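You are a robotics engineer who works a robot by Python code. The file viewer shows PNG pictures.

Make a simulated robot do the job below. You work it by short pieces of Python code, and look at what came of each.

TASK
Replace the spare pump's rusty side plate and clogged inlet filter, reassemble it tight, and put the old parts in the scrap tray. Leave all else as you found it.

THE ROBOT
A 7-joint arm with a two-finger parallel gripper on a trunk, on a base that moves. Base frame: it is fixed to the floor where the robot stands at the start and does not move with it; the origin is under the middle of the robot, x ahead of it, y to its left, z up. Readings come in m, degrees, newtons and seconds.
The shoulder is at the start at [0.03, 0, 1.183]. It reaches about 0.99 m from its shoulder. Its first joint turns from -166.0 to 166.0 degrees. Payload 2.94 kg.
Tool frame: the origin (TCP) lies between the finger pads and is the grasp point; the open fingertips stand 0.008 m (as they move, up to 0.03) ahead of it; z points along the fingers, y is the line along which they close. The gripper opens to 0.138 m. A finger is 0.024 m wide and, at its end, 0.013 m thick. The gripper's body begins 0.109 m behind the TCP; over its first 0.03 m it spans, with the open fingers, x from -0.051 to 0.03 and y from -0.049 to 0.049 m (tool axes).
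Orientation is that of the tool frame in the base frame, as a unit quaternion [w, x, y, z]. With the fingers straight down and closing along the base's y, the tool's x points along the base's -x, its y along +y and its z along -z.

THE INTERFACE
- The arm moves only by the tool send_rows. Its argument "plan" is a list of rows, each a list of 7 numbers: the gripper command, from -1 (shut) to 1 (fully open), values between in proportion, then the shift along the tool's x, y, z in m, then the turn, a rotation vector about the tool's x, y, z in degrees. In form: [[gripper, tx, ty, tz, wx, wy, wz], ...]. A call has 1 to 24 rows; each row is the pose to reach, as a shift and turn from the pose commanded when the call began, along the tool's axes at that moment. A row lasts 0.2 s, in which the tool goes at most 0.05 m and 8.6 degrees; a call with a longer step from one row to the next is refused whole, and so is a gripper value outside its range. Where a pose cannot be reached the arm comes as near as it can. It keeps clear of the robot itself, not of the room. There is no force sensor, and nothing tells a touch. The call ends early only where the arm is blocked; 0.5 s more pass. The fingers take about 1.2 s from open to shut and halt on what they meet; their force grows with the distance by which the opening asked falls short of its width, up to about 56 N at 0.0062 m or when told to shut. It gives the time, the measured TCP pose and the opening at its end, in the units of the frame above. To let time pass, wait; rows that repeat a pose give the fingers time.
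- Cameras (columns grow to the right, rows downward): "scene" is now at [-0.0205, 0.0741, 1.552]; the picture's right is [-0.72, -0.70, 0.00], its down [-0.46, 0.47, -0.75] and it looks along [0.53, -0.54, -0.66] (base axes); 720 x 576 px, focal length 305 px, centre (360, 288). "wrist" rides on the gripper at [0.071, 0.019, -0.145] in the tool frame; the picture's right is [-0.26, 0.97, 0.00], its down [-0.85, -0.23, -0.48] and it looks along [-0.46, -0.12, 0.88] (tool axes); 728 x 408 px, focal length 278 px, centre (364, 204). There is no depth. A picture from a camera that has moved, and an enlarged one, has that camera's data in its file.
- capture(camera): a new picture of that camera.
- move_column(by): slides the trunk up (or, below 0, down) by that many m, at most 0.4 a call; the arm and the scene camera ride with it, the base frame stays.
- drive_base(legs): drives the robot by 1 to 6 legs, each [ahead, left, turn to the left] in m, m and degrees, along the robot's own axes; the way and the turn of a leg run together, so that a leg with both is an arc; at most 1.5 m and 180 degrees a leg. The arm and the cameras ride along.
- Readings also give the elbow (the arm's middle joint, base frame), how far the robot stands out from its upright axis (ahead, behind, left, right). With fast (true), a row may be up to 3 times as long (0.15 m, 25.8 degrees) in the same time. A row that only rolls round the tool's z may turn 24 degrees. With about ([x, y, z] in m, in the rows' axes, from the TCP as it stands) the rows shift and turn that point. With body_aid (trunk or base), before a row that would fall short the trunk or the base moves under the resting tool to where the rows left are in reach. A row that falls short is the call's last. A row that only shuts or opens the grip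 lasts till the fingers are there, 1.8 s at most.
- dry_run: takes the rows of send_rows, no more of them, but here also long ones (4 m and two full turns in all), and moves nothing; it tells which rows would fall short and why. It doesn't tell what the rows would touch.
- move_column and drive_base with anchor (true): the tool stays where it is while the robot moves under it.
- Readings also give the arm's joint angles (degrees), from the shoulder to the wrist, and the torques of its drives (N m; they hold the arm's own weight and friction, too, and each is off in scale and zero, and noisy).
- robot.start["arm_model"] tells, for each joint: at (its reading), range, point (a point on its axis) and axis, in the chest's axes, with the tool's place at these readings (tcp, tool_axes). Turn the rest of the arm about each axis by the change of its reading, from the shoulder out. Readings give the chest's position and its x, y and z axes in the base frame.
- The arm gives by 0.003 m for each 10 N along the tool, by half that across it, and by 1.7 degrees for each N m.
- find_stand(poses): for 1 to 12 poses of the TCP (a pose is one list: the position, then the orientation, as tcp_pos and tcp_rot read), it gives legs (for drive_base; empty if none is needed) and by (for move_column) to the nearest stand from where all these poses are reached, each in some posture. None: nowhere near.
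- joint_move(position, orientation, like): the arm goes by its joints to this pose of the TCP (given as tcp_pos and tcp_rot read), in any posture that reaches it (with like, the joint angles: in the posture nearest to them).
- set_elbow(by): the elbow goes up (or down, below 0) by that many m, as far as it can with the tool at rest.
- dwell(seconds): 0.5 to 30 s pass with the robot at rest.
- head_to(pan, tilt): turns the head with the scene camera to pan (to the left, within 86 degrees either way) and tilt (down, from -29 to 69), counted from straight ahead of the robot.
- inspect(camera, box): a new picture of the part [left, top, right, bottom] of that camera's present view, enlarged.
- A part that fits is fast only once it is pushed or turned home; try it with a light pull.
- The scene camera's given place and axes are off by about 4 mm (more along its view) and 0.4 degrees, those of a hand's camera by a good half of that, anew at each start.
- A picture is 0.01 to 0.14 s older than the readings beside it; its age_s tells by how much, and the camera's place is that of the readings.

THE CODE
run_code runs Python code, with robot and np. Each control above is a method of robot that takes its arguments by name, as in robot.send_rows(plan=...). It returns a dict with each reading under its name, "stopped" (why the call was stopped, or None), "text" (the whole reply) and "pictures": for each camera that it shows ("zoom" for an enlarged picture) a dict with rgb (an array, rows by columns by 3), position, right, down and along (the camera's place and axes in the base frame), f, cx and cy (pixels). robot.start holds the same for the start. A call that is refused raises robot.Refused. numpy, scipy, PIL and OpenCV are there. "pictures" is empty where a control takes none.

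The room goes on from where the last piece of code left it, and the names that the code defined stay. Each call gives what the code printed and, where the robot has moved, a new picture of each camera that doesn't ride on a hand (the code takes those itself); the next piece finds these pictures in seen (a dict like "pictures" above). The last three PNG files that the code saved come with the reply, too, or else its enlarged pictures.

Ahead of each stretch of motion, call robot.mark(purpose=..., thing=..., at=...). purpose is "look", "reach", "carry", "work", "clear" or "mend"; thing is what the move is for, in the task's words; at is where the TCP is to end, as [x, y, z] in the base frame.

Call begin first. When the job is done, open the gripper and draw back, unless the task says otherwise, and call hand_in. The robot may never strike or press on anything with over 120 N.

Request:
begin()

```text
The code runs in /workdir/runs/start0.
t: 0.0
tcp_pos: [0.0167, -0.4415, 1.0942]
tcp_rot: [0.0, 0.0, 1.0, 0.0]
grip_width: 0.1378
joint angles: [77.3, 15.6, -16.9, 106.7, 5.2, 58.4, -96.3]
joint torques: [0.52, -13.59, -0.17, -6.99, 0.03, 0.02, 0.0]
elbow: [0.0491, -0.1281, 1.5208]
trunk travel left (down, up): [-0.404, 0.05]
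robot x, y, heading: [0.0015, 0.0027, -0.2]
stands out: [0.283, 0.283, 0.283, 0.535]
chest position: [-0.0004, 0.0001, 1.1834]
chest axes: [[1.0, 0.0, 0.0], [0.0, 1.0, 0.0], [0.0, 0.0, 1.0]]
head pan, tilt: [-45.7, 41.2]
at 0 s; pictures: scene
```

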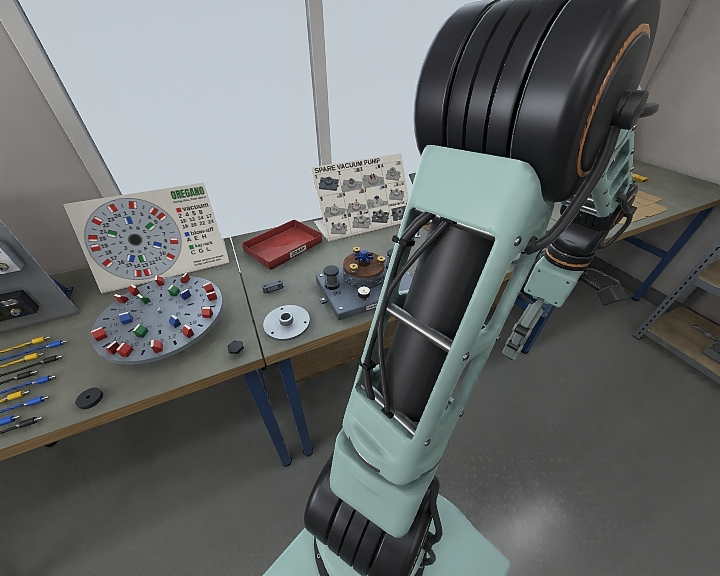

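```python
import json
print({k:(v if k not in('pictures',) else None) for k,v in robot.start.items()})
from PIL import Image
def save(p,name):
    Image.fromarray(p['rgb']).save(name)
r=robot.inspect(camera='scene',box=[305,145,425,245]); save(r['pictures']['zoom'],'a.png')
r=robot.inspect(camera='scene',box=[230,210,410,350]); save(r['pictures']['zoom'],'b.png')
r=robot.capture(camera='wrist'); save(r['pictures']['wrist'],'c.png')
print({k:v for k,v in r['pictures']['wrist'].items() if k!='rgb'})
```

```text
{'stopped': None, 'text': 't: 0.0\ntcp_pos: [0.0167, -0.4415, 1.0942]\ntcp_rot: [0.0, 0.0, 1.0, 0.0]\ngrip_width: 0.1378\njoint angles: [77.3, 15.6, -16.9, 106.7, 5.2, 58.4, -96.3]\njoint torques: [0.52, -13.59, -0.17, -6.99, 0.03, 0.02, 0.0]\nelbow: [0.0491, -0.1281, 1.5208]\ntrunk travel left (down, up): [-0.404, 0.05]\nrobot x, y, heading: [0.0015, 0.0027, -0.2]\nstands out: [0.283, 0.283, 0.283, 0.535]\nchest position: [-0.0004, 0.0001, 1.1834]\nchest axes: [[1.0, 0.0, 0.0], [0.0, 1.0, 0.0], [0.0, 0.0, 1.0]]\nhead pan, tilt: [-45.7, 41.2]', 't': 0.0, 'tcp_pos': [0.0167, -0.4415, 1.0942], 'tcp_rot': [0.0, 0.0, 1.0, 0.0], 'grip_width': 0.1378, 'joint angles': [77.3, 15.6, -16.9, 106.7, 5.2, 58.4, -96.3], 'joint torques': [0.52, -13.59, -0.17, -6.99, 0.03, 0.02, 0.0], 'elbow': [0.0491, -0.1281, 1.5208], 'trunk travel left (down, up)': [-0.404, 0.05], 'robot x, y, heading': [0.0015, 0.0027, -0.2], 'stands out': [0.283, 0.283, 0.283, 0.535], 'chest position': [-0.0004, 0.0001, 1.1834], 'chest axes': [[1.0, 0.0, 0.0], [0.0, 1.0, 0.0], [0.0, 0.0, 1.0]], 'head pan, tilt': [-45.7, 41.2], 'pictures': None, 'arm_model': {'at': [77.32, 15.64, -16.87, 106.67, 5.24, 58.42, -96.34], 'range': [[-164.0, 164.0], [-84.0, 118.0], [-147.0, 147.0], [2.0, 147.0], [-164.0, 164.0], [-115.0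, 115.0], [-172.0, 172.0]], 'point': [[0.03, 0.0, -0.14], [0.03, 0.0, 0.0], [0.0364, -0.0284, 0.104], [0.0486, -0.1277, 0.3378], [0.0391, -0.2406, 0.3082], [0.0167, -0.4421, 0.1836], [0.0166, -0.4421, 0.1136]], 'axis': [[0.0, 0.0, -1.0], [0.9756, 0.2196, 0.0], [0.0592, -0.2631, 0.9629], [0.995, -0.0625, -0.0783], [-0.0944, -0.8468, -0.5235], [0.9939, -0.1105, -0.0004], [-0.0005, -0.0002, -1.0]], 'slides': [False, False, False, False, False, False, False], 'tcp': [0.0165, -0.4422, -0.0884], 'tool_axes': [[-1.0, 0.0, 0.0005], [0.0, 1.0, -0.0002], [-0.0005, -0.0002, -1.0]]}}
{'position': array([-0.0538, -0.4224,  1.2408]), 'right': array([2.614e-01, 9.653e-01, 5.000e-04]), 'down': array([ 0.8489, -0.2302,  0.4758]), 'along': array([ 0.4594, -0.1239, -0.8796]), 'f': 277.7, 'cx': 364.0, 'cy': 204.0, 'age_s': 0.054}
at 0 s; pictures: a.png, b.png, c.png
```

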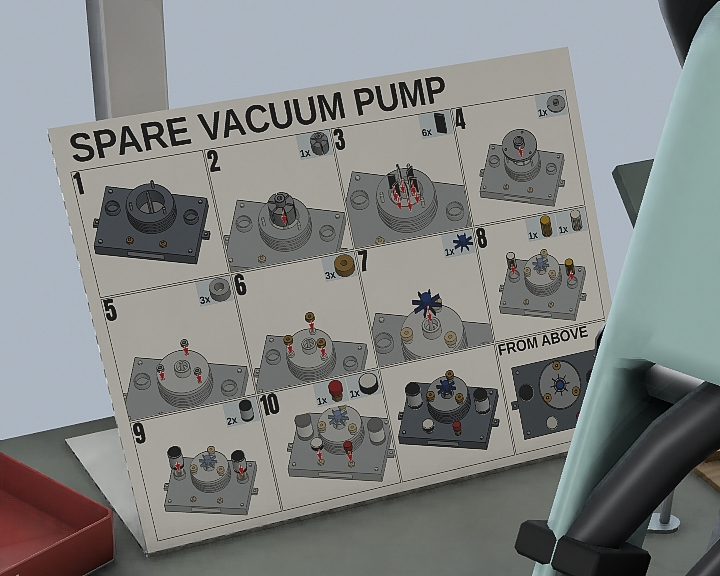

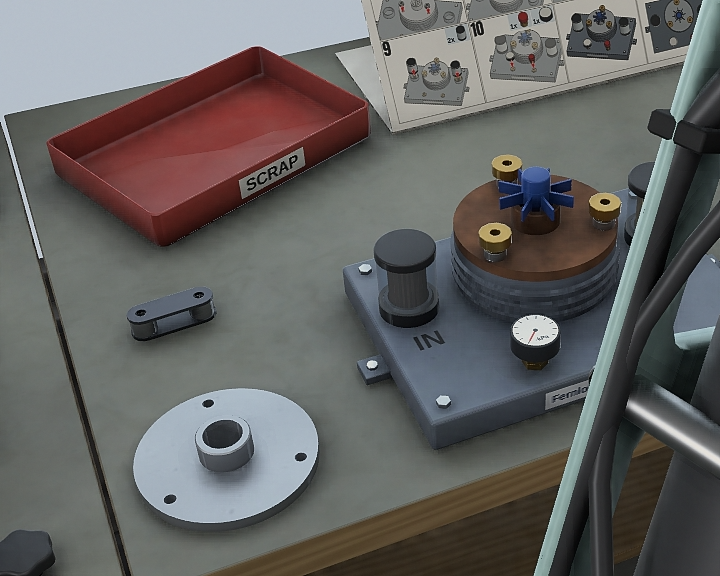

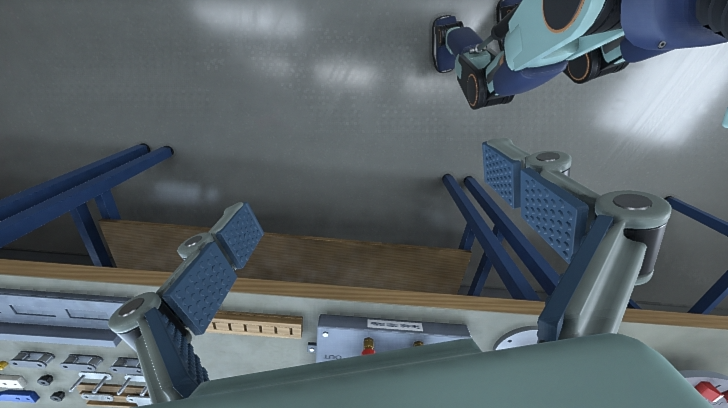

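```python
r=robot.inspect(camera='scene',box=[312,155,372,205]); save(r['pictures']['zoom'],'a.png')
r=robot.inspect(camera='scene',box=[355,150,415,200]); save(r['pictures']['zoom'],'b.png')
r=robot.inspect(camera='scene',box=[320,190,410,245]); save(r['pictures']['zoom'],'c.png')
```

```text
at 0 s; pictures: a.png, b.png, c.png
```

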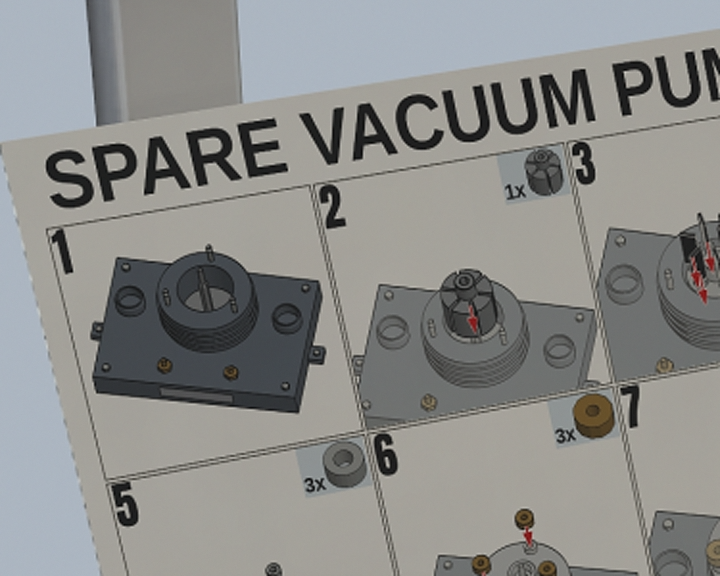

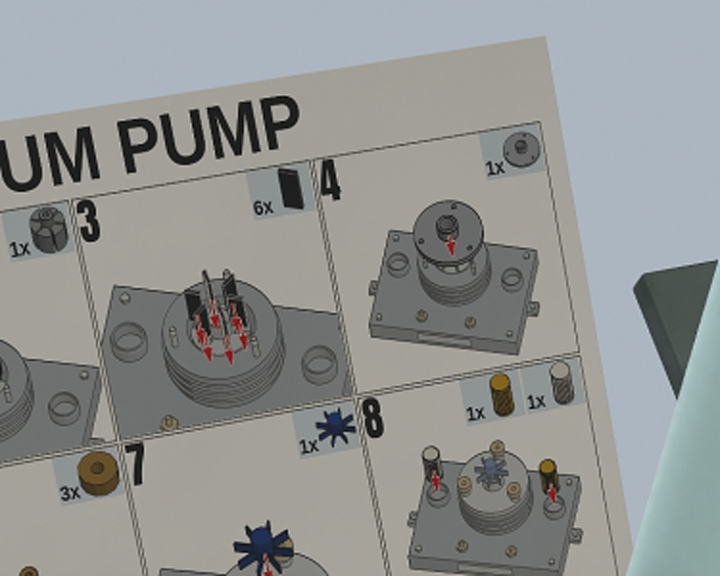

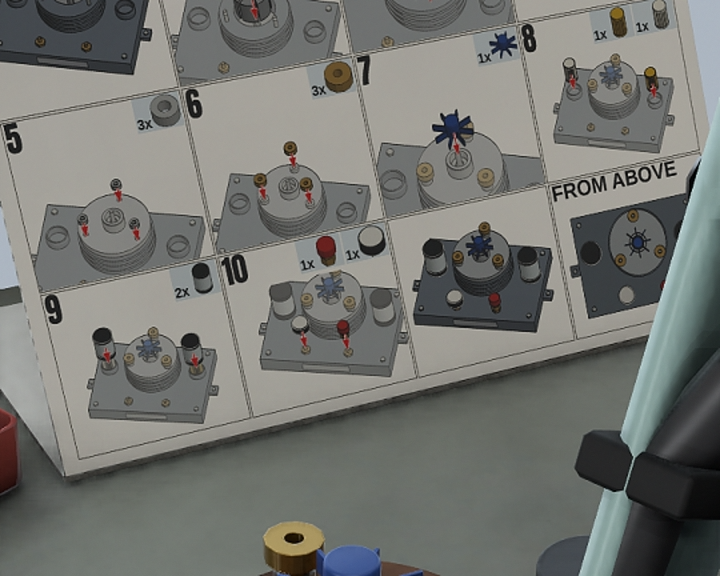

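```python
import cv2
from scipy.spatial.transform import Rotation as Rot
np.set_printoptions(precision=4,suppress=True,linewidth=160)
def ray(p,u,v):
    d=np.array(p['along'])+np.array(p['right'])*(u-p['cx'])/p['f']+np.array(p['down'])*(v-p['cy'])/p['f']
    return np.array(p['position']),d/np.linalg.norm(d)
def onz(p,u,v,z):
    o,d=ray(p,u,v); return o+d*(z-o[2])/d[2]
def proj(p,X):
    d=np.array(X)-np.array(p['position']); z=d@np.array(p['along'])
    return np.stack([p['cx']+p['f']*(d@np.array(p['right']))/z,p['cy']+p['f']*(d@np.array(p['down']))/z],-1)
def tri(obs):
    A=np.zeros((3,3));b=np.zeros(3)
    for p,u,v in obs:
        o,d=ray(p,u,v);M=np.eye(3)-np.outer(d,d);A+=M;b+=M@o
    X=np.linalg.solve(A,b)
    return X,[np.round(proj(p,X)-[u,v],1) for p,u,v in obs]
def zoom(cam,box,name=None):
    p=robot.inspect(camera=cam,box=[int(x) for x in box])['pictures']['zoom']
    if name: save(p,name)
    return p
def cap(cam,name=None):
    p=robot.capture(camera=cam)['pictures'][cam]
    if name: save(p,name)
    return p
s0=cap('scene'); w0=cap('wrist')
zs0=zoom('scene',[255,240,395,352],'a.png')
zw0=zoom('wrist',[300,290,560,408],'b.png')
zw1=zoom('wrist',[0,260,300,408],'c.png')
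print({k:v for k,v in zs0.items() if k!='rgb'})
```

```text
{'position': array([-0.0205,  0.0741,  1.552 ]), 'right': array([-0.7158, -0.6983,  0.    ]), 'down': array([-0.4604,  0.4719, -0.7519]), 'along': array([ 0.525 , -0.5382, -0.6593]), 'f': 1569.2, 'cx': 540.0, 'cy': 246.9, 'age_s': 0.053}
at 0 s; pictures: a.png, b.png, c.png
```

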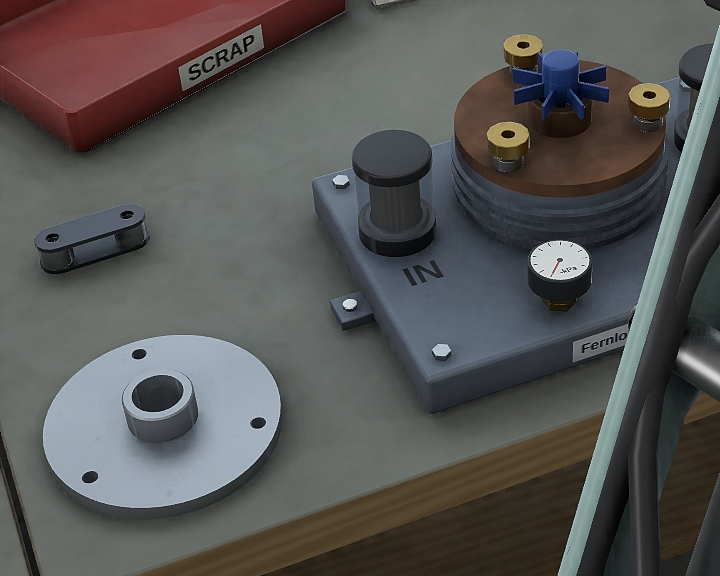

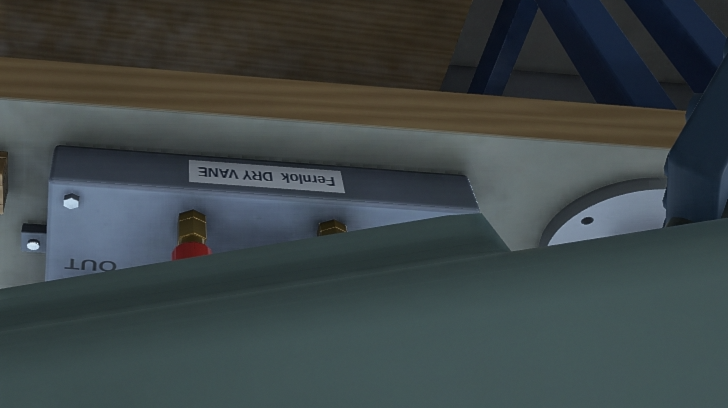

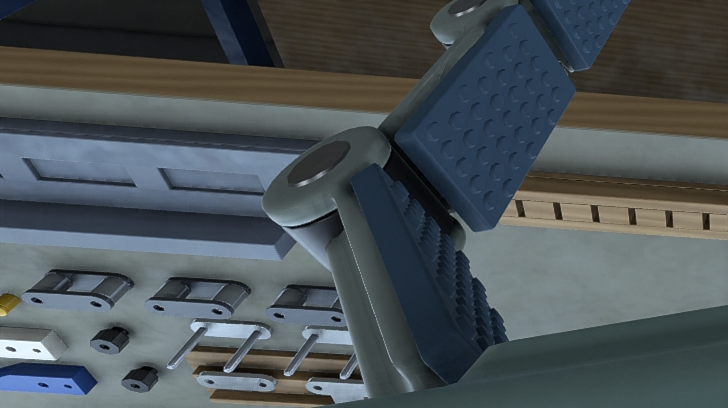

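```python
print(tri([(zs0,431,413),(zw0,467,175)]))
print(tri([(zs0,573,341),(zw0,345,193)]))
print(tri([(zs0,574,362),(zw0,342,170)]))
print(tri([(zs0,258,423),(zw0,587,221)]))
print(tri([(zs0,560,303),(zw0,332,226)]))
```

```text
(array([ 0.4803, -0.3446,  0.8509]), [array([-0.1, -2.6]), array([ 0.5, -2.3])])
(array([ 0.4472, -0.4345,  0.8719]), [array([-0. , -3.3]), array([ 0.8, -3. ])])
(array([ 0.445 , -0.4333,  0.8552]), [array([-0.1, -2.4]), array([ 0.6, -2.2])])
(array([ 0.5429, -0.263 ,  0.8596]), [array([-0.2, -4.4]), array([ 0.6, -3.8])])
(array([ 0.4724, -0.4492,  0.8778]), [array([ 0.1, -3.4]), array([ 0.9, -3.2])])
at 0 s; pictures: none, as the robot has not moved
```

```python
for n,(u,v) in dict(e0=(0,449),e1=(265,358),e2=(365,324),e3=(640,226),e4=(715,201),tray1=(243,247),tray2=(294,224),tray3=(322,241),tray4=(271,269),card1=(329,241),link=(273,288),newplate=(286,324),knob=(235,349)).items():
    print(n,onz(s0,u,v,0.85))
for n,(u,v) in dict(e0=(0,260),e1=(728,315)).items(): print(n,onz(w0,u,v,0.85))
for n,(u,v,z) in dict(fan=(560,60,0.96),nut1=(508,134,0.945),nut2=(649,95,0.945),nut3=(523,45,0.945),jar=(391,152,0.94),gauge=(560,260,0.91)).items(): print(n,onz(zs0,u,v,z))
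z=zoom('scene',[480,150,720,342],'a.png')
z=zoom('scene',[0,180,300,420],'b.png')
```

```text
e0 [0.7284 0.4296 0.85  ]
e1 [ 0.5215 -0.1052  0.85  ]
e2 [ 0.4102 -0.3895  0.85  ]
e3 [-0.0737 -1.6929  0.85  ]
e4 [-0.2991 -2.2695  0.85  ]
tray1 [ 1.0627 -0.3457  0.85  ]
tray2 [ 1.0662 -0.6063  0.85  ]
tray3 [ 0.8644 -0.6026  0.85  ]
tray4 [ 0.8534 -0.343   0.85  ]
card1 [ 0.8432 -0.6233  0.85  ]
link [ 0.7558 -0.2869  0.85  ]
newplate [ 0.5842 -0.2198  0.85  ]
knob [ 0.6092 -0.0627  0.85  ]
e0 [ 0.0897 -1.1377  0.85  ]
e1 [0.5938 0.173  0.85  ]
fan [ 0.5725 -0.5528  0.96  ]
nut1 [ 0.5539 -0.4855  0.945 ]
nut2 [ 0.5175 -0.5804  0.945 ]
nut3 [ 0.6183 -0.564   0.945 ]
jar [ 0.5985 -0.4248  0.94  ]
gauge [ 0.4734 -0.4498  0.91  ]
at 0 s; pictures: a.png, b.png
```

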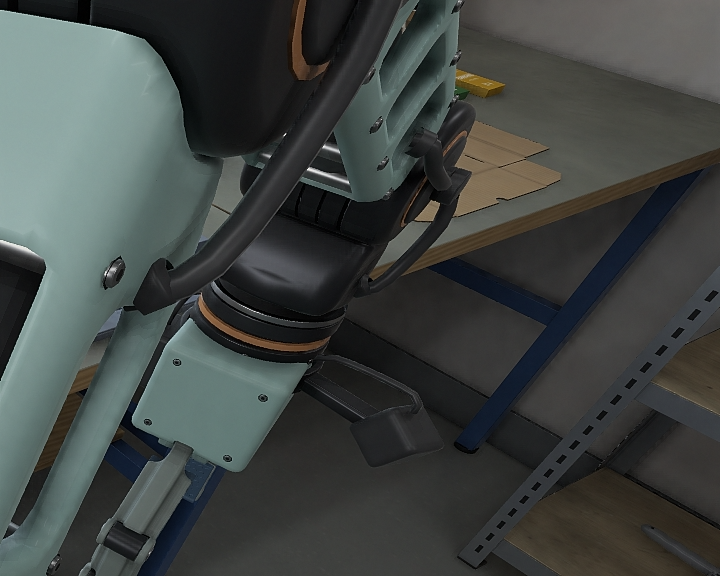

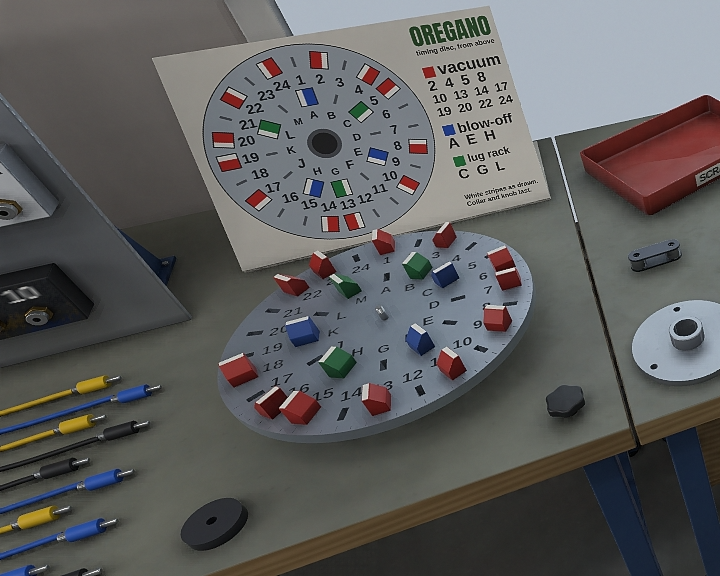

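```python
N=np.array([0.9354,-0.3535,0]);L=np.array([0.3535,0.9354,0]);Z=np.array([0,0,1.])
def nl(p): return np.array([p@N,p@L,p[2]])
def fromnl(n,l,z): return n*N+l*L+z*Z
print('legs',nl(onz(s0,286,463,0)),nl(onz(s0,309,453,0)))
print('legs w',[nl(onz(w0,u,v,0)) for u,v in [(447,178),(468,180),(168,150),(144,147)]])
for z in (0.15,0.2,0.3,0.5,0.6):
    print(z,'shelf edge w',nl(onz(w0,105,220,z)),nl(onz(w0,470,252,z)),'s',nl(onz(s0,297,378,z)),nl(onz(s0,355,361,z)))
print([nl(onz(s0,u,v,0.3)) for u,v in [(263,575),(305,530),(440,497),(508,560)]])
z=zoom('wrist',[380,0,728,195],'a.png')
z=zoom('scene',[220,330,520,570],'b.png')
```

```text
legs [0.5824 0.15   0.    ] [ 0.5791  0.0393 -0.    ]
legs w [array([0.586 , 0.0371, 0.    ]), array([0.5865, 0.1411, 0.    ]), array([ 0.5731, -1.2722,  0.    ]), array([ 0.5692, -1.378 ,  0.    ])]
0.15 shelf edge w [ 0.8847 -1.536   0.15  ] [0.9035 0.1894 0.15  ] s [ 0.8972 -0.0151  0.15  ] [ 0.8656 -0.3327  0.15  ]
0.2 shelf edge w [ 0.8487 -1.4846  0.2   ] [0.8666 0.1618 0.2   ] s [ 0.8636 -0.0124  0.2   ] [ 0.8332 -0.3187  0.2   ]
0.3 shelf edge w [ 0.7767 -1.3817  0.3   ] [0.7928 0.1064 0.3   ] s [ 0.7964 -0.0069  0.3   ] [ 0.7682 -0.2905  0.3   ]
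0.5 shelf edge w [ 0.6326 -1.176   0.5   ] [ 0.6453 -0.0042  0.5   ] s [0.6619 0.0041 0.5   ] [ 0.6382 -0.2342  0.5   ]
0.6 shelf edge w [ 0.5606 -1.0732  0.6   ] [ 0.5716 -0.0596  0.6   ] s [0.5947 0.0096 0.6   ] [ 0.5732 -0.206   0.6   ]
[array([0.1871, 0.275 , 0.3   ]), array([0.2374, 0.1284, 0.3   ]), array([ 0.1265, -0.3266,  0.3   ]), array([-0.0984, -0.4172,  0.3   ])]
at 0 s; pictures: a.png, b.png
```

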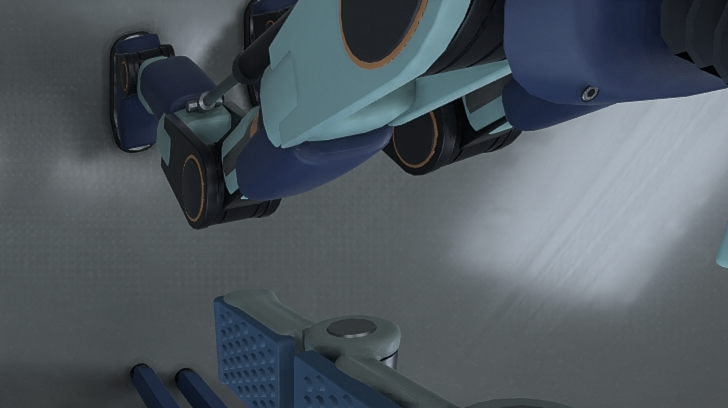

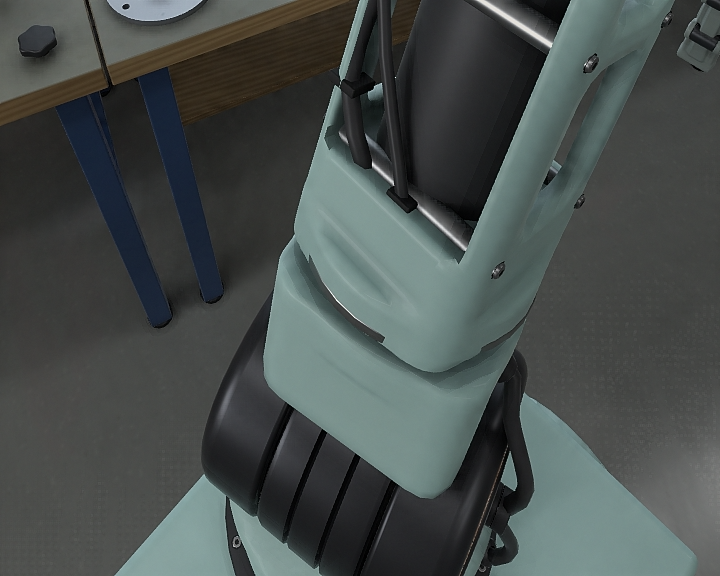

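```python
def leg_to(p,hd,cur):
    x,y,h=cur; w=np.radians(hd-h); c,s=np.cos(np.radians(h)),np.sin(np.radians(h))
    d=np.array([[c,s],[-s,c]])@(np.array(p[:2])-[x,y])
    V=np.array([[np.sin(w)/w,-(1-np.cos(w))/w],[(1-np.cos(w))/w,np.sin(w)/w]]) if abs(w)>1e-4 else np.eye(2)
    v=np.linalg.solve(V,d); return [float(v[0]),float(v[1]),float(hd-h)]
goal=fromnl(0.19,-0.22,0)
leg=leg_to(goal,-20.7,robot.start['robot x, y, heading']); print(goal,leg)
robot.mark(purpose='reach',thing='spare pump',at=[-0.04,-0.69,1.094])
r=robot.drive_base(legs=[leg]); print(r['text'])
r=robot.head_to(pan=-8,tilt=48); print(r['text'])
```

```text
[ 0.1   -0.273  0.   ] [0.14760626110974842, -0.25457895256926005, -20.5]
t: 2.9
tcp_pos: [-0.045, -0.6918, 1.0948]
tcp_rot: [0.0, 0.183, 0.983, 0.0]
grip_width: 0.1378
joint angles: [77.3, 15.7, -16.9, 106.7, 5.2, 58.4, -96.3]
joint torques: [0.81, -13.83, 0.13, -6.95, 0.04, -0.12, -0.05]
elbow: [0.0976, -0.4096, 1.5244]
trunk travel left (down, up): [-0.404, 0.05]
robot x, y, heading: [0.1005, -0.2746, -20.9]
stands out: [0.283, 0.283, 0.283, 0.535]
chest position: [0.0978, -0.2727, 1.1834]
chest axes: [[0.9329, -0.3601, 0.0002], [0.3601, 0.9329, -0.0002], [-0.0001, 0.0002, 1.0]]
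head pan, tilt: [-45.7, 41.2]
t: 4.3
tcp_pos: [-0.0448, -0.6922, 1.0947]
tcp_rot: [0.0, 0.183, 0.983, 0.0]
grip_width: 0.1378
joint angles: [77.3, 15.6, -16.9, 106.7, 5.2, 58.4, -96.3]
joint torques: [0.44, -13.62, -0.47, -7.31, 0.11, 0.02, 0.0]
elbow: [0.102, -0.4067, 1.5203]
trunk travel left (down, up): [-0.404, 0.05]
robot x, y, heading: [0.1005, -0.2749, -20.9]
stands out: [0.283, 0.283, 0.283, 0.535]
chest position: [0.098, -0.2732, 1.1834]
chest axes: [[0.9329, -0.3602, 0.0], [0.3602, 0.9329, 0.0], [0.0, 0.0, 1.0]]
head pan, tilt: [-8.0, 48.0]
at 4 s; pictures: scene
```

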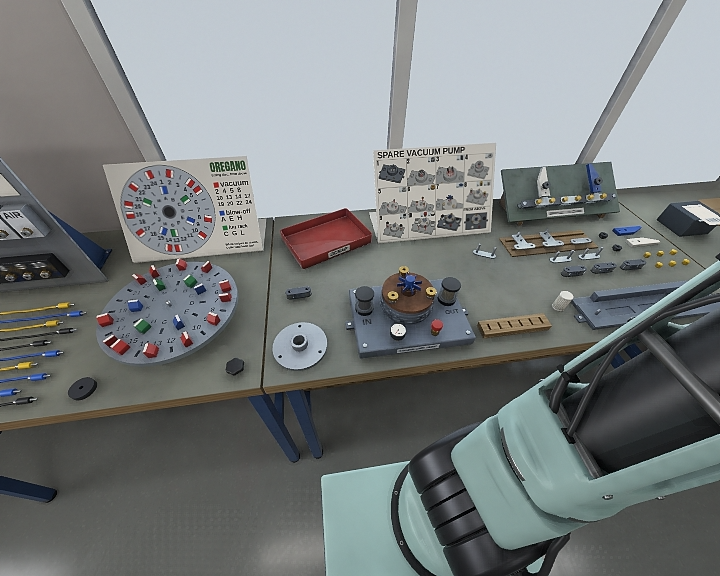

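```python
s1=seen['scene']; print({k:v for k,v in s1.items() if k!='rgb'})
zs1=zoom('scene',[345,255,480,363],'a.png')
zs2=zoom('scene',[470,260,590,356],'b.png')
zs3=zoom('scene',[372,142,502,246],'c.png')
```

```text
{'position': array([ 0.142 , -0.157 ,  1.5423]), 'right': array([-0.4866, -0.8736,  0.    ]), 'down': array([-0.6489,  0.3615, -0.6696]), 'along': array([ 0.5849, -0.3258, -0.7428]), 'f': 305.1, 'cx': 360.0, 'cy': 288.0, 'age_s': 0.024}
at 4 s; pictures: a.png, b.png, c.png
```

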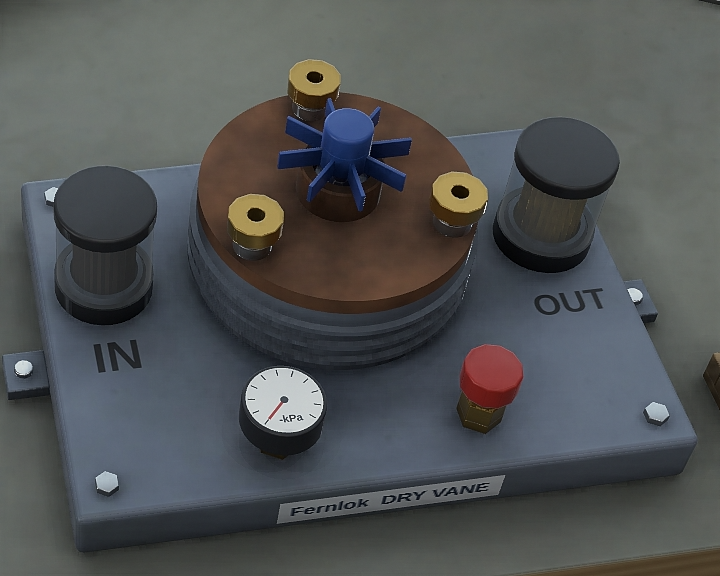

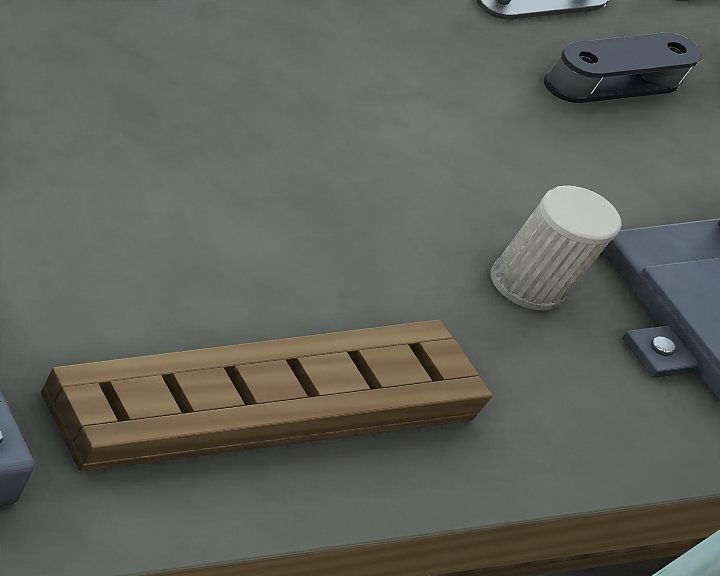

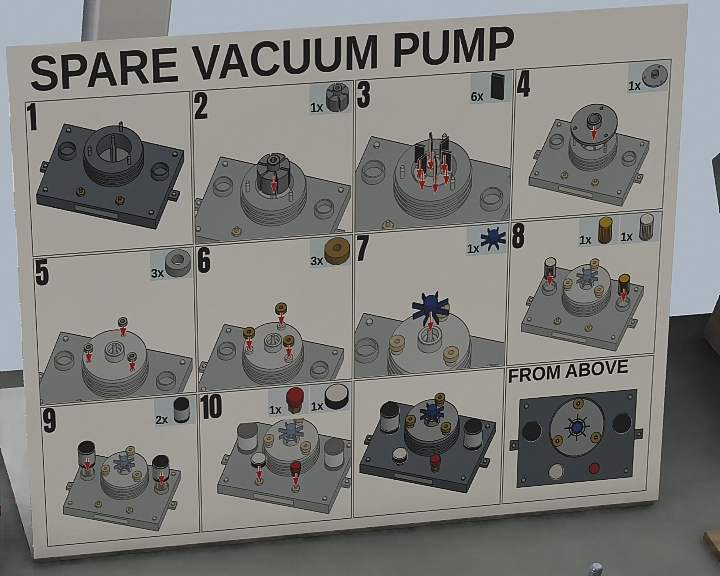

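```python
zs4=zoom('scene',[378,262,442,313],'a.png')
zs5=zoom('scene',[340,275,400,323],'b.png')
zs6=zoom('scene',[265,315,340,375],'c.png')
for z in (zs4,zs5,zs6): print(z['f'],z['cx'],z['cy'])
```

```text
3432.6 -202.5 293.6
3661.5 240.0 156.0
2929.2 912.0 -259.2
at 4 s; pictures: a.png, b.png, c.png
```

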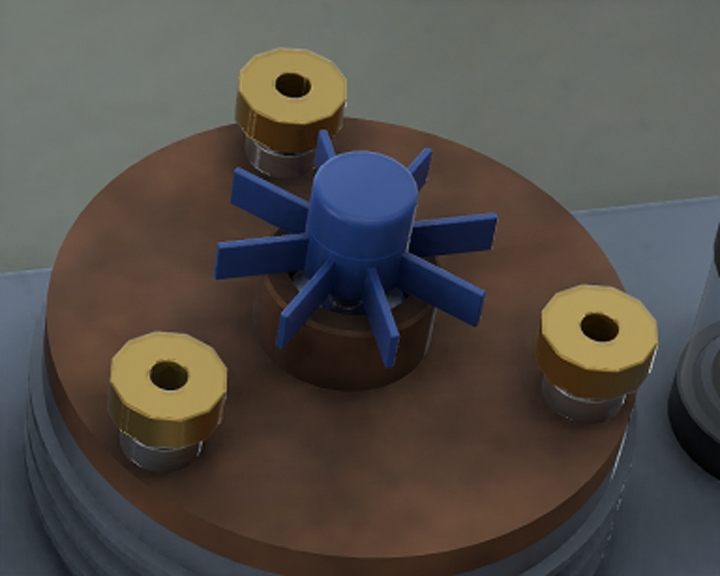

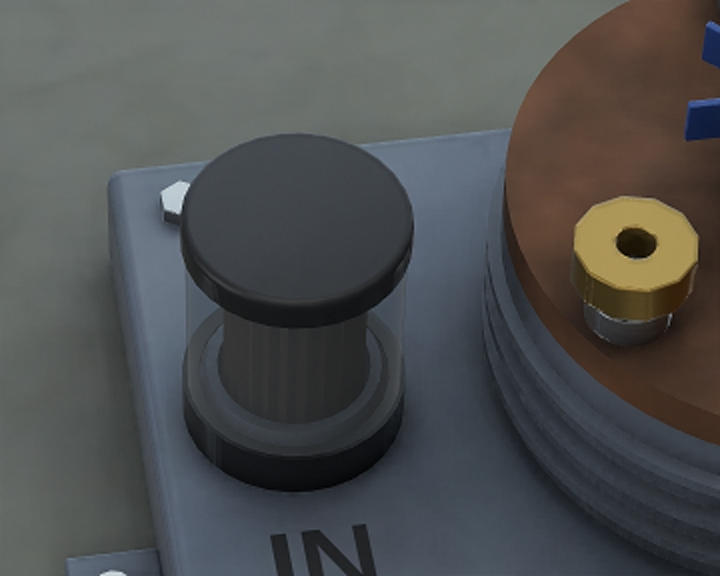

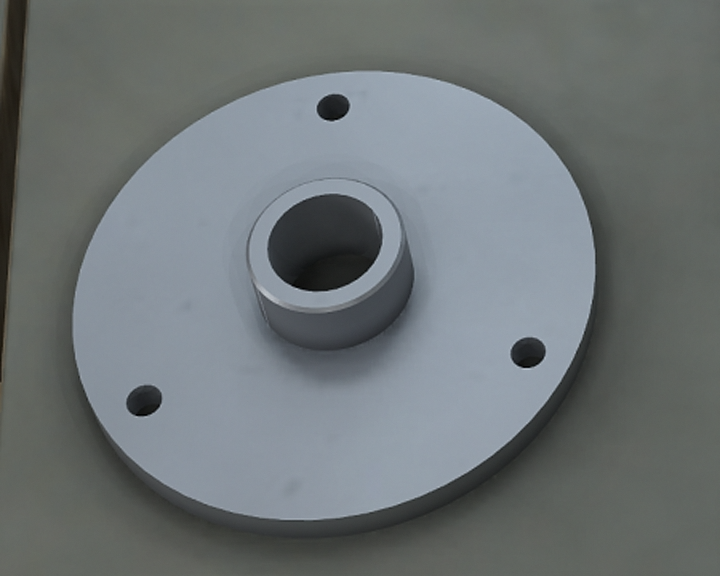

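```python
pts=dict(nutL=[(zs0,508,134),(zs4,168,375)],nutR=[(zs0,649,95),(zs4,600,326)],nutB=[(zs0,523,45),(zs4,293,85)],
 fan=[(zs0,561,61),(zs4,366,186)],bowl=[(zs0,391,152),(zs5,297,219)],gauge=[(zs0,560,260),(zs1,284,399)],
 h1=[(zs0,139,354),(zs6,333,107)],h2=[(zs0,258,423),(zs6,528,352)],h3=[(zs0,90,477),(zs6,144,400)],hub=[(zs0,158,393),(zs6,325,243)],
 boltFL=[(zs0,441,351),(zs1,106,481)],boltT=[(zs0,349,304),(zs1,23,368)])
P={}
for k,o in pts.items():
    X,e=tri(o);P[k]=X;print(k,X,nl(X),e)
for a,b in (('nutL','nutR'),('nutR','nutB'),('nutB','nutL'),('h1','h2'),('h2','h3'),('h3','h1')): print(a,b,np.linalg.norm(P[a]-P[b]))
print('filter base',onz(zs2,530,280,0.85),nl(onz(zs2,530,280,0.85)))
for z in (0.89,0.9,0.91): print(z,onz(zs2,581,212,z))
print([nl(onz(s1,u,v,0.875)) for u,v in [(280,231),(346,209),(372,235),(302,262)]])
print('link',nl(onz(s1,299,294,0.855)),'rack',nl(onz(zs2,42,392,0.85)),nl(onz(zs2,470,420,0.85)))
print('pump base',[nl(onz(zs1,u,v,0.875)) for u,v in [(22,184),(76,520),(697,436)]])
```

```text
nutL [ 0.5407 -0.4735  0.9582] [ 0.6731 -0.2518  0.9582] [array([1.1, 0.4]), array([-2.8, -1.3])]
nutR [ 0.5063 -0.5682  0.9567] [ 0.6745 -0.3525  0.9567] [array([1.5, 0.3]), array([-3.9, -1.4])]
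nutB [ 0.605  -0.5519  0.9568] [ 0.761  -0.3024  0.9568] [array([1.3, 0.4]), array([-3.2, -1.6])]
fan [ 0.5525 -0.5333  0.9782] [ 0.7054 -0.3036  0.9782] [array([0.8, 0.3]), array([-2.1, -0.9])]
bowl [ 0.5901 -0.4195  0.9469] [ 0.7003 -0.1838  0.9469] [array([1.8, 0.8]), array([-4.7, -2.8])]
gauge [ 0.4705 -0.4476  0.9131] [ 0.5983 -0.2523  0.9131] [array([1. , 0.3]), array([-1.2, -0.5])]
h1 [ 0.6396 -0.2461  0.8577] [ 0.6853 -0.0041  0.8577] [array([1. , 0.5]), array([-1.9, -1.2])]
h2 [ 0.5409 -0.2621  0.8575] [ 0.5987 -0.0539  0.8575] [array([1.1, 0.5]), array([-2.1, -1.1])]
h3 [ 0.5765 -0.1685  0.858 ] [0.5988 0.0462 0.858 ] [array([1.1, 0.5]), array([-1.9, -1.1])]
hub [ 0.5844 -0.2253  0.879 ] [ 0.6263 -0.0042  0.879 ] [array([1.1, 0.5]), array([-2. , -1.2])]
boltFL [ 0.4892 -0.3638  0.8814] [ 0.5862 -0.1673  0.8814] [array([0.9, 0.3]), array([-1. , -0.5])]
boltT [ 0.5804 -0.3669  0.8579] [ 0.6726 -0.1381  0.8579] [array([1.3, 0.5]), array([-1.4, -0.8])]
nutL nutR 0.10077301243520309
nutR nutB 0.0999727643557684
nutB nutL 0.10135878492139769
h1 h2 0.0999722924100307
h2 h3 0.10012956718015886
h3 h1 0.10006385655027772
filter base [ 0.3442 -0.9268  0.85  ] [ 0.6496 -0.7453  0.85  ]
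0.89 [ 0.3478 -0.9386  0.89  ]
0.9 [ 0.3447 -0.9266  0.9   ]
0.91 [ 0.3415 -0.9146  0.91  ]
[array([1.0935, 0.0557, 0.875 ]), array([ 1.1953, -0.1913,  0.875 ]), array([ 1.0236, -0.2626,  0.875 ]), array([ 0.9208, -0.018 ,  0.875 ])]
link [ 0.8039 -0.004   0.855 ] rack [ 0.6217 -0.4861  0.85  ] [ 0.5787 -0.6717  0.85  ]
pump base [array([ 0.7821, -0.1523,  0.875 ]), array([ 0.5711, -0.1514,  0.875 ]), array([ 0.5726, -0.4545,  0.875 ])]
at 4 s; pictures: none, as the robot has not moved
```

```python
def q2R(q): return Rot.from_quat([q[1],q[2],q[3],q[0]])
def R2q(R): x,y,z,w=R.as_quat(); return [float(w),float(x),float(y),float(z)]
R0=q2R([0,0,1,0])
def Ryaw(a): return Rot.from_euler('z',a,degrees=True)*R0
def yaw_of(R): 
    y=R.as_matrix()[:,1]; return float(np.degrees(np.arctan2(-y[0],y[1])))
def g_of(w): return float(np.clip(2*w/0.138-1,-1,1))
last=r
def state(r):
    R=q2R(r['tcp_rot']); return np.array(r['tcp_pos']),R
AM=robot.start['arm_model']
def fk(q,chest_p,chest_R,allp=False):
    T=np.eye(4);pts=[]
    for i in range(7):
        a=np.array(AM['axis'][i]);a=a/np.linalg.norm(a);p=np.array(AM['point'][i])
        pts.append((T@np.r_[p,1])[:3])
        Ri=Rot.from_rotvec(a*np.radians(q[i]-AM['at'][i])).as_matrix()
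        Ti=np.eye(4);Ti[:3,:3]=Ri;Ti[:3,3]=p-Ri@p;T=T@Ti
    tp=(T@np.r_[AM['tcp'],1])[:3];Rt=T[:3,:3]@np.array(AM['tool_axes']).T
    if allp: return [chest_p+chest_R@p for p in pts]
    return chest_p+chest_R@tp,Rot.from_matrix(chest_R@Rt)
CP=np.array(r['chest position']);CR=np.array(r['chest axes']).T
print(CR)
p,R=fk(r['joint angles'],CP,CR);print(p,R2q(R),r['tcp_pos'],r['tcp_rot'])
w1=cap('wrist','a.png')
zf1=zoom('wrist',[460,120,640,280],'b.png'); zf2=zoom('wrist',[140,185,300,345],'c.png')
def intool(p,r):
    tp,R=state(r);M=R.as_matrix().T
    return dict(position=M@(np.array(p['position'])-tp),right=M@p['right'],down=M@p['down'],along=M@p['along'],f=p['f'],cx=p['cx'],cy=p['cy'])
print(intool(w1,r))
print(robot.capture(camera='wrist').keys())
```

```text
[[ 0.9329  0.3602  0.    ]
 [-0.3602  0.9329  0.    ]
 [ 0.      0.      1.    ]]
[-0.0461 -0.6915  1.0951] [-0.0005928864903271523, 0.18345599793004583, 0.9830277166465365, -0.0002315465336894072] [-0.0448, -0.6922, 1.0947] [0.0, 0.183, 0.983, 0.0]
{'position': array([ 0.0726,  0.019 , -0.1462]), 'right': array([-0.2615,  0.9652,  0.0021]), 'down': array([-0.8493, -0.2291, -0.4757]), 'along': array([-0.4586, -0.1262,  0.8796]), 'f': 277.7, 'cx': 364.0, 'cy': 204.0}
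dict_keys(['stopped', 'text', 'taken', 'pictures'])
at 4 s; pictures: a.png, b.png, c.png
```

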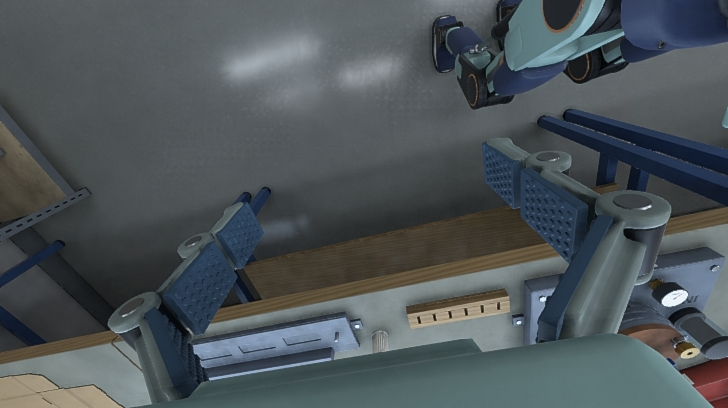

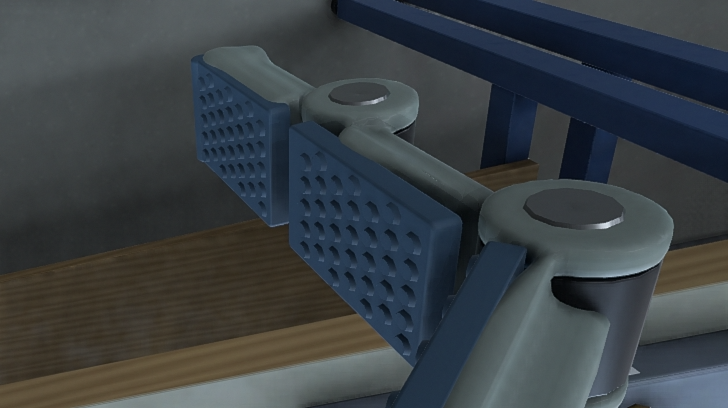

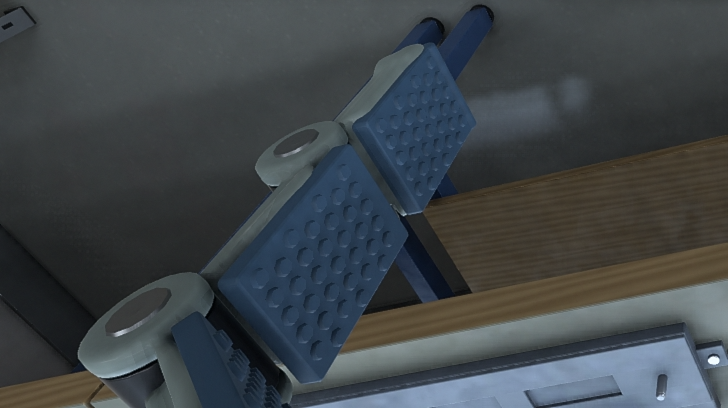

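```python
c=robot.capture(camera='wrist');print(c['text'],c['taken'])
def ony(pt,u,v,y):
    o,d=ray(pt,u,v);return o+d*(y-o[1])/d[1]
t1=intool(zf1,r);t2=intool(zf2,r)
print([ony(t1,u,v,0.069) for u,v in [(192,58),(197,160),(268,107),(272,226)]])
print([ony(t2,u,v,-0.069) for u,v in [(433,44),(476,122),(367,123),(421,210)]])
print(robot.dry_run.__doc__, [m for m in dir(robot) if not m.startswith('_')])
```

```text
taken 
[array([0.0157, 0.069 , 0.0002]), array([-0.0091,  0.069 ,  0.0015]), array([ 0.0173,  0.069 , -0.034 ]), array([-0.0058,  0.069 , -0.0347])]
[array([ 0.0157, -0.069 , -0.    ]), array([-0.0074, -0.069 ,  0.0005]), array([ 0.0163, -0.069 , -0.0334]), array([-0.0061, -0.069 , -0.0334])]
None ['Refused', 'start']
at 4 s; pictures: none, as the robot has not moved
```

```python
zb=zoom('scene',[255,190,615,478])
def ortho(p,n0,n1,l0,l1,z,res=0.001,grid=0.05):
    ns=np.arange(n1,n0,-res);ls=np.arange(l1,l0,-res)
    X=ns[:,None,None]*N+ls[None,:,None]*L+z*Z
    uv=proj(p,X.reshape(-1,3)).reshape(len(ns),len(ls),2).astype(np.float32)
    im=cv2.remap(p['rgb'],uv[...,0]-0.5,uv[...,1]-0.5,cv2.INTER_CUBIC)
    if grid:
        for n in np.arange(np.ceil(n0/grid)*grid,n1,grid):
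            y=int((n1-n)/res);im[y,::3]=(255,255,0);cv2.putText(im,'%.2f'%n,(2,y-2),0,0.4,(255,255,0))
        for l in np.arange(np.ceil(l0/grid)*grid,l1,grid):
            x=int((l1-l)/res);im[::3,x]=(255,255,0);cv2.putText(im,'%.2f'%l,(x+2,12),0,0.35,(255,255,0))
    return im
Image.fromarray(ortho(zb,0.5,1.25,-0.85,0.12,0.85)).save('a.png')
```

```text
Traceback (most recent call last):
  File "code13", line 14, in <module>
    Image.fromarray(ortho(zb,0.5,1.25,-0.85,0.12,0.85)).save('a.png')
                    ~~~~~^^^^^^^^^^^^^^^^^^^^^^^^^^^^^
  File "code13", line 10, in ortho
    y=int((n1-n)/res);im[y,::3]=(255,255,0);cv2.putText(im,'%.2f'%n,(2,y-2),0,0.4,(255,255,0))
                      ~~^^^^^^^
IndexError: index 750 is out of bounds for axis 0 with size 750
at 4 s; pictures: 031_zoom.png
```

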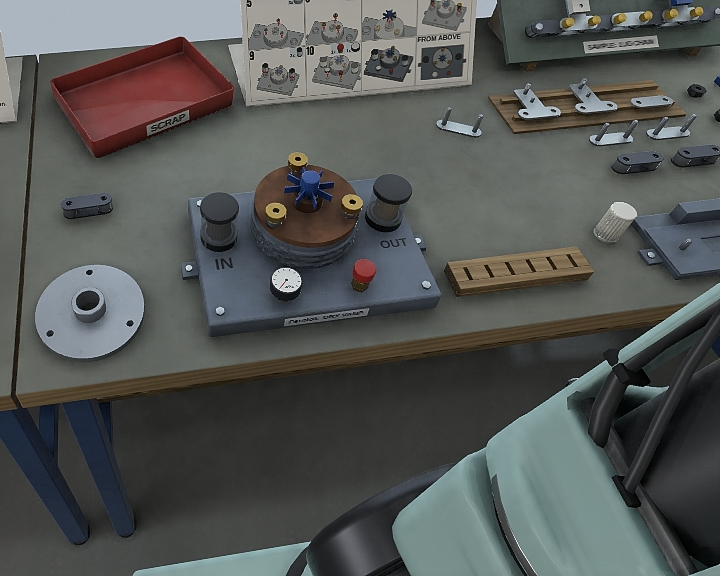

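```python
Image.fromarray(ortho(zb,0.51,1.24,-0.84,0.12,0.85)).save('a.png')
```

```text
at 4 s; pictures: a.png
```

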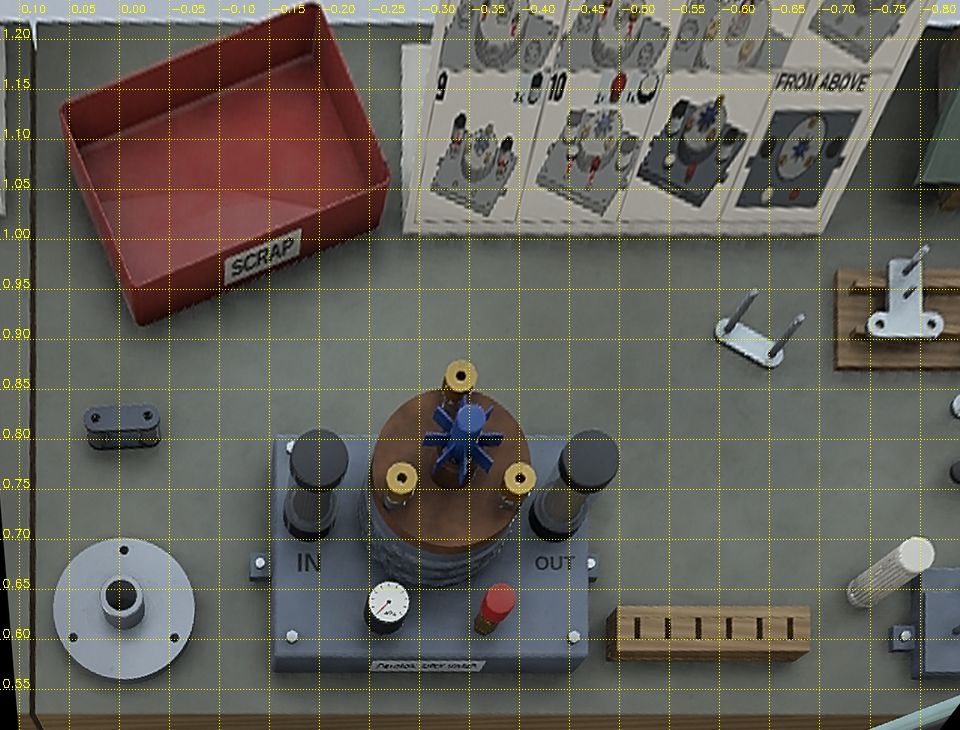

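```python
from scipy.spatial.transform import Slerp
CMD=dict(p=np.array([-0.0458,-0.6917,1.0951]),R=Ryaw(-21.1),w=0.138)
LOG=[]
def rows_for(poses):
    Ri=CMD['R'].inv();rows=[]
    for p,R,w in poses:
        rows.append([g_of(w) if w>0 else -1.0]+[float(x) for x in Ri.apply(p-CMD['p'])]+[float(x) for x in (Ri*R).as_rotvec(degrees=True)])
    return rows
def report(r):
    p,R=state(r);e=p-CMD['p'];er=(R*CMD['R'].inv()).as_rotvec(degrees=True)
    print('t',r['t'],'stop',r['stopped'],'cmd',CMD['p'],'yaw %.1f'%yaw_of(CMD['R']),'err mm',np.round(e*1000,1),'deg',np.round(er,1),'w',r['grip_width'])
    print('   q',r['joint angles'],'tau',r['joint torques'])
def send(poses,quiet=False,**kw):
    global last
    for i in range(0,len(poses),24):
        ch=poses[i:i+24]
        r=robot.send_rows(plan=rows_for(ch),**kw);last=r
        CMD.update(p=np.array(ch[-1][0]),R=ch[-1][1],w=ch[-1][2]);LOG.append((dict(CMD),r))
        if r['stopped']:
            print('STOPPED',r['text']);report(r);raise RuntimeError('stopped')
    if not quiet: report(r)
    return r
def plan(wps,vmax=0.046,wmax=8.2,acc=0.014,blend=0.04,vend=None):
    # wps: list of (p,R,w); corners rounded, speed eased at both ends
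    W=[(CMD['p'],CMD['R'],CMD['w'])]+[(np.array(p,float),R,w) for p,R,w in wps]
    n=len(W);Pp=np.array([x[0] for x in W]);seg=np.linalg.norm(np.diff(Pp,axis=0),axis=1)
    sl=Slerp(np.arange(n),Rot.concatenate([x[1] for x in W]))
    U=np.linspace(0,n-1,200*(n-1)+1);Q=np.stack([np.interp(U,np.arange(n),Pp[:,k]) for k in range(3)],1)
    bl=np.broadcast_to(blend,(max(n-2,0),))
    for i in range(1,n-1):
        if min(seg[i-1],seg[i])<1e-5: continue
        a=min(bl[i-1]/seg[i-1],0.5);b=min(bl[i-1]/seg[i],0.5)
        A=Pp[i]+(Pp[i-1]-Pp[i])*a;B=Pp[i]+(Pp[i+1]-Pp[i])*b
        m=(U>=i-a)&(U<=i+b);u=U[m];t=np.where(u<i,0.5*(u-(i-a))/a,0.5+0.5*(u-i)/b)[:,None]
        Q[m]=(1-t)**2*A+2*t*(1-t)*Pp[i]+t**2*B
    RR=sl(U);dp=np.linalg.norm(np.diff(Q,axis=0),axis=1);dr=np.degrees((RR[:-1].inv()*RR[1:]).magnitude())
    ds=np.maximum(np.maximum(dp,dr*vmax/wmax),1e-9);S=np.r_[0,np.cumsum(ds)]
    v=np.minimum(vmax,np.minimum(np.sqrt(2*acc*S+1e-8),np.sqrt(2*(vend or acc)*(S[-1]-S)+1e-8)))
    T=np.r_[0,np.cumsum(ds/(0.5*(v[1:]+v[:-1])))];k=max(1,int(np.ceil(T[-1])))
    us=np.interp(np.arange(1,k+1)*T[-1]/k,T,U);us[-1]=n-1
    ws=np.interp(us,np.arange(n),[x[2] for x in W])
    return [(np.array([np.interp(u,U,Q[:,j]) for j in range(3)]),sl([u])[0],w) for u,w in zip(us,ws)]
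def go(wps,quiet=False,**kw): return send(plan(wps,**kw),quiet)
def dry(poses): 
    d=robot.dry_run(plan=rows_for(poses));print(d['text'])
Y0=-21.0
hov=np.array([0.5525,-0.5333,1.055])
pl=plan([([0.28,-0.72,1.10],Ryaw(Y0),0.09),(hov,Ryaw(Y0),0.045)],blend=0.2)
print(len(pl));dry(pl)
robot.mark(purpose='reach',thing='fan',at=hov.tolist())
r=send(pl)
wa=cap('wrist','a.png');print(intool(wa,r))
wz=zoom('wrist',[240,130,500,276],'b.png')
```

```text
18
every row is in reach
t 8.2 stop None cmd [ 0.5525 -0.5333  1.055 ] yaw -21.0 err mm [ 0.4  0.7 -0.5] deg [-0.1  0.1 -0.1] w 0.0458
   q [13.6, 25.4, 5.8, 98.7, -3.1, 56.1, -6.6] tau [1.85, -17.35, 1.22, -7.09, 0.09, -0.02, -0.04]
{'position': array([ 0.0722,  0.0185, -0.1456]), 'right': array([-0.2632,  0.9647, -0.0016]), 'down': array([-0.849 , -0.2323, -0.4746]), 'along': array([-0.4582, -0.1236,  0.8802]), 'f': 277.7, 'cx': 364.0, 'cy': 204.0}
at 8 s; pictures: scene, a.png, b.png
```

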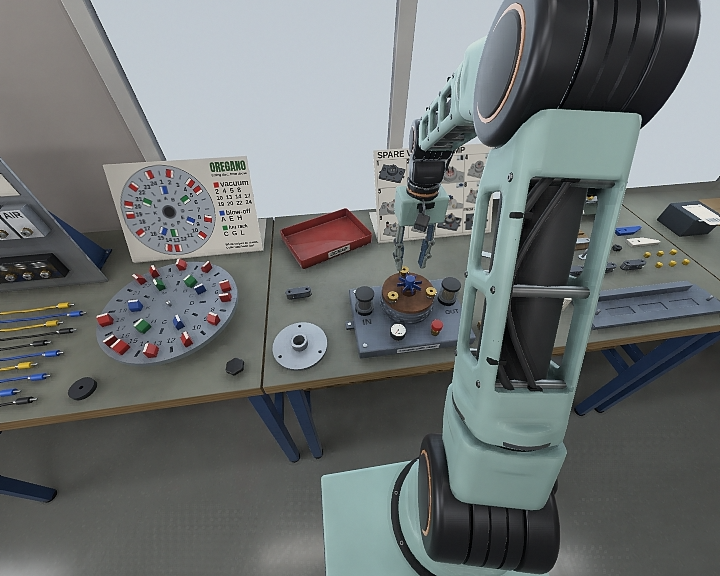

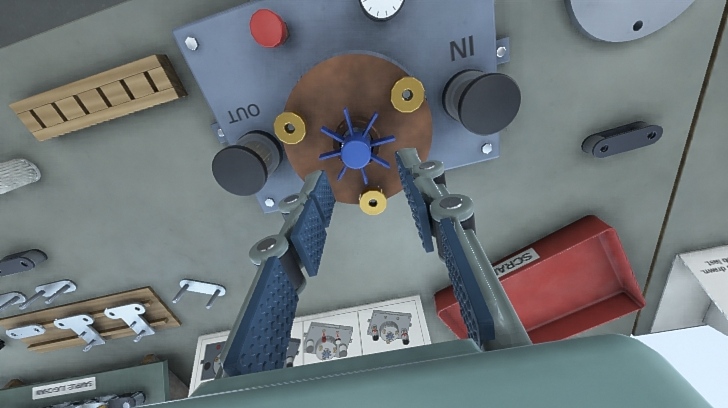

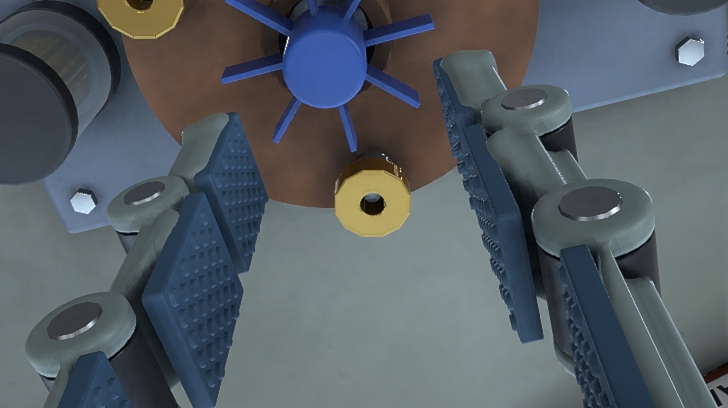

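```python
ra=r
za=zoom('wrist',[265,65,445,225],'a.png')
za2=zoom('wrist',[300,120,430,193],'b.png')
zs7=zoom('scene',[375,235,455,299],'c.png')
for z in (za,za2,zs7): print(z['f'],z['cx'],z['cy'],z['position'],z['right'],z['down'],z['along'])
```

```text
708.2 386.9 354.4 [ 0.4925 -0.4891  1.2002] [ 0.5927  0.8054 -0.0011] [ 0.7096 -0.5215  0.4738] [ 0.381  -0.2816 -0.8806]
1552.1 358.4 469.5 [ 0.4925 -0.4891  1.2002] [ 0.5927  0.8054 -0.0011] [ 0.7096 -0.5215  0.4738] [ 0.381  -0.2816 -0.8806]
2746.1 -135.0 477.0 [ 0.1422 -0.1569  1.5423] [-0.4866 -0.8736  0.0001] [-0.649   0.3614 -0.6694] [ 0.5848 -0.3258 -0.7429]
at 8 s; pictures: a.png, b.png, c.png
```

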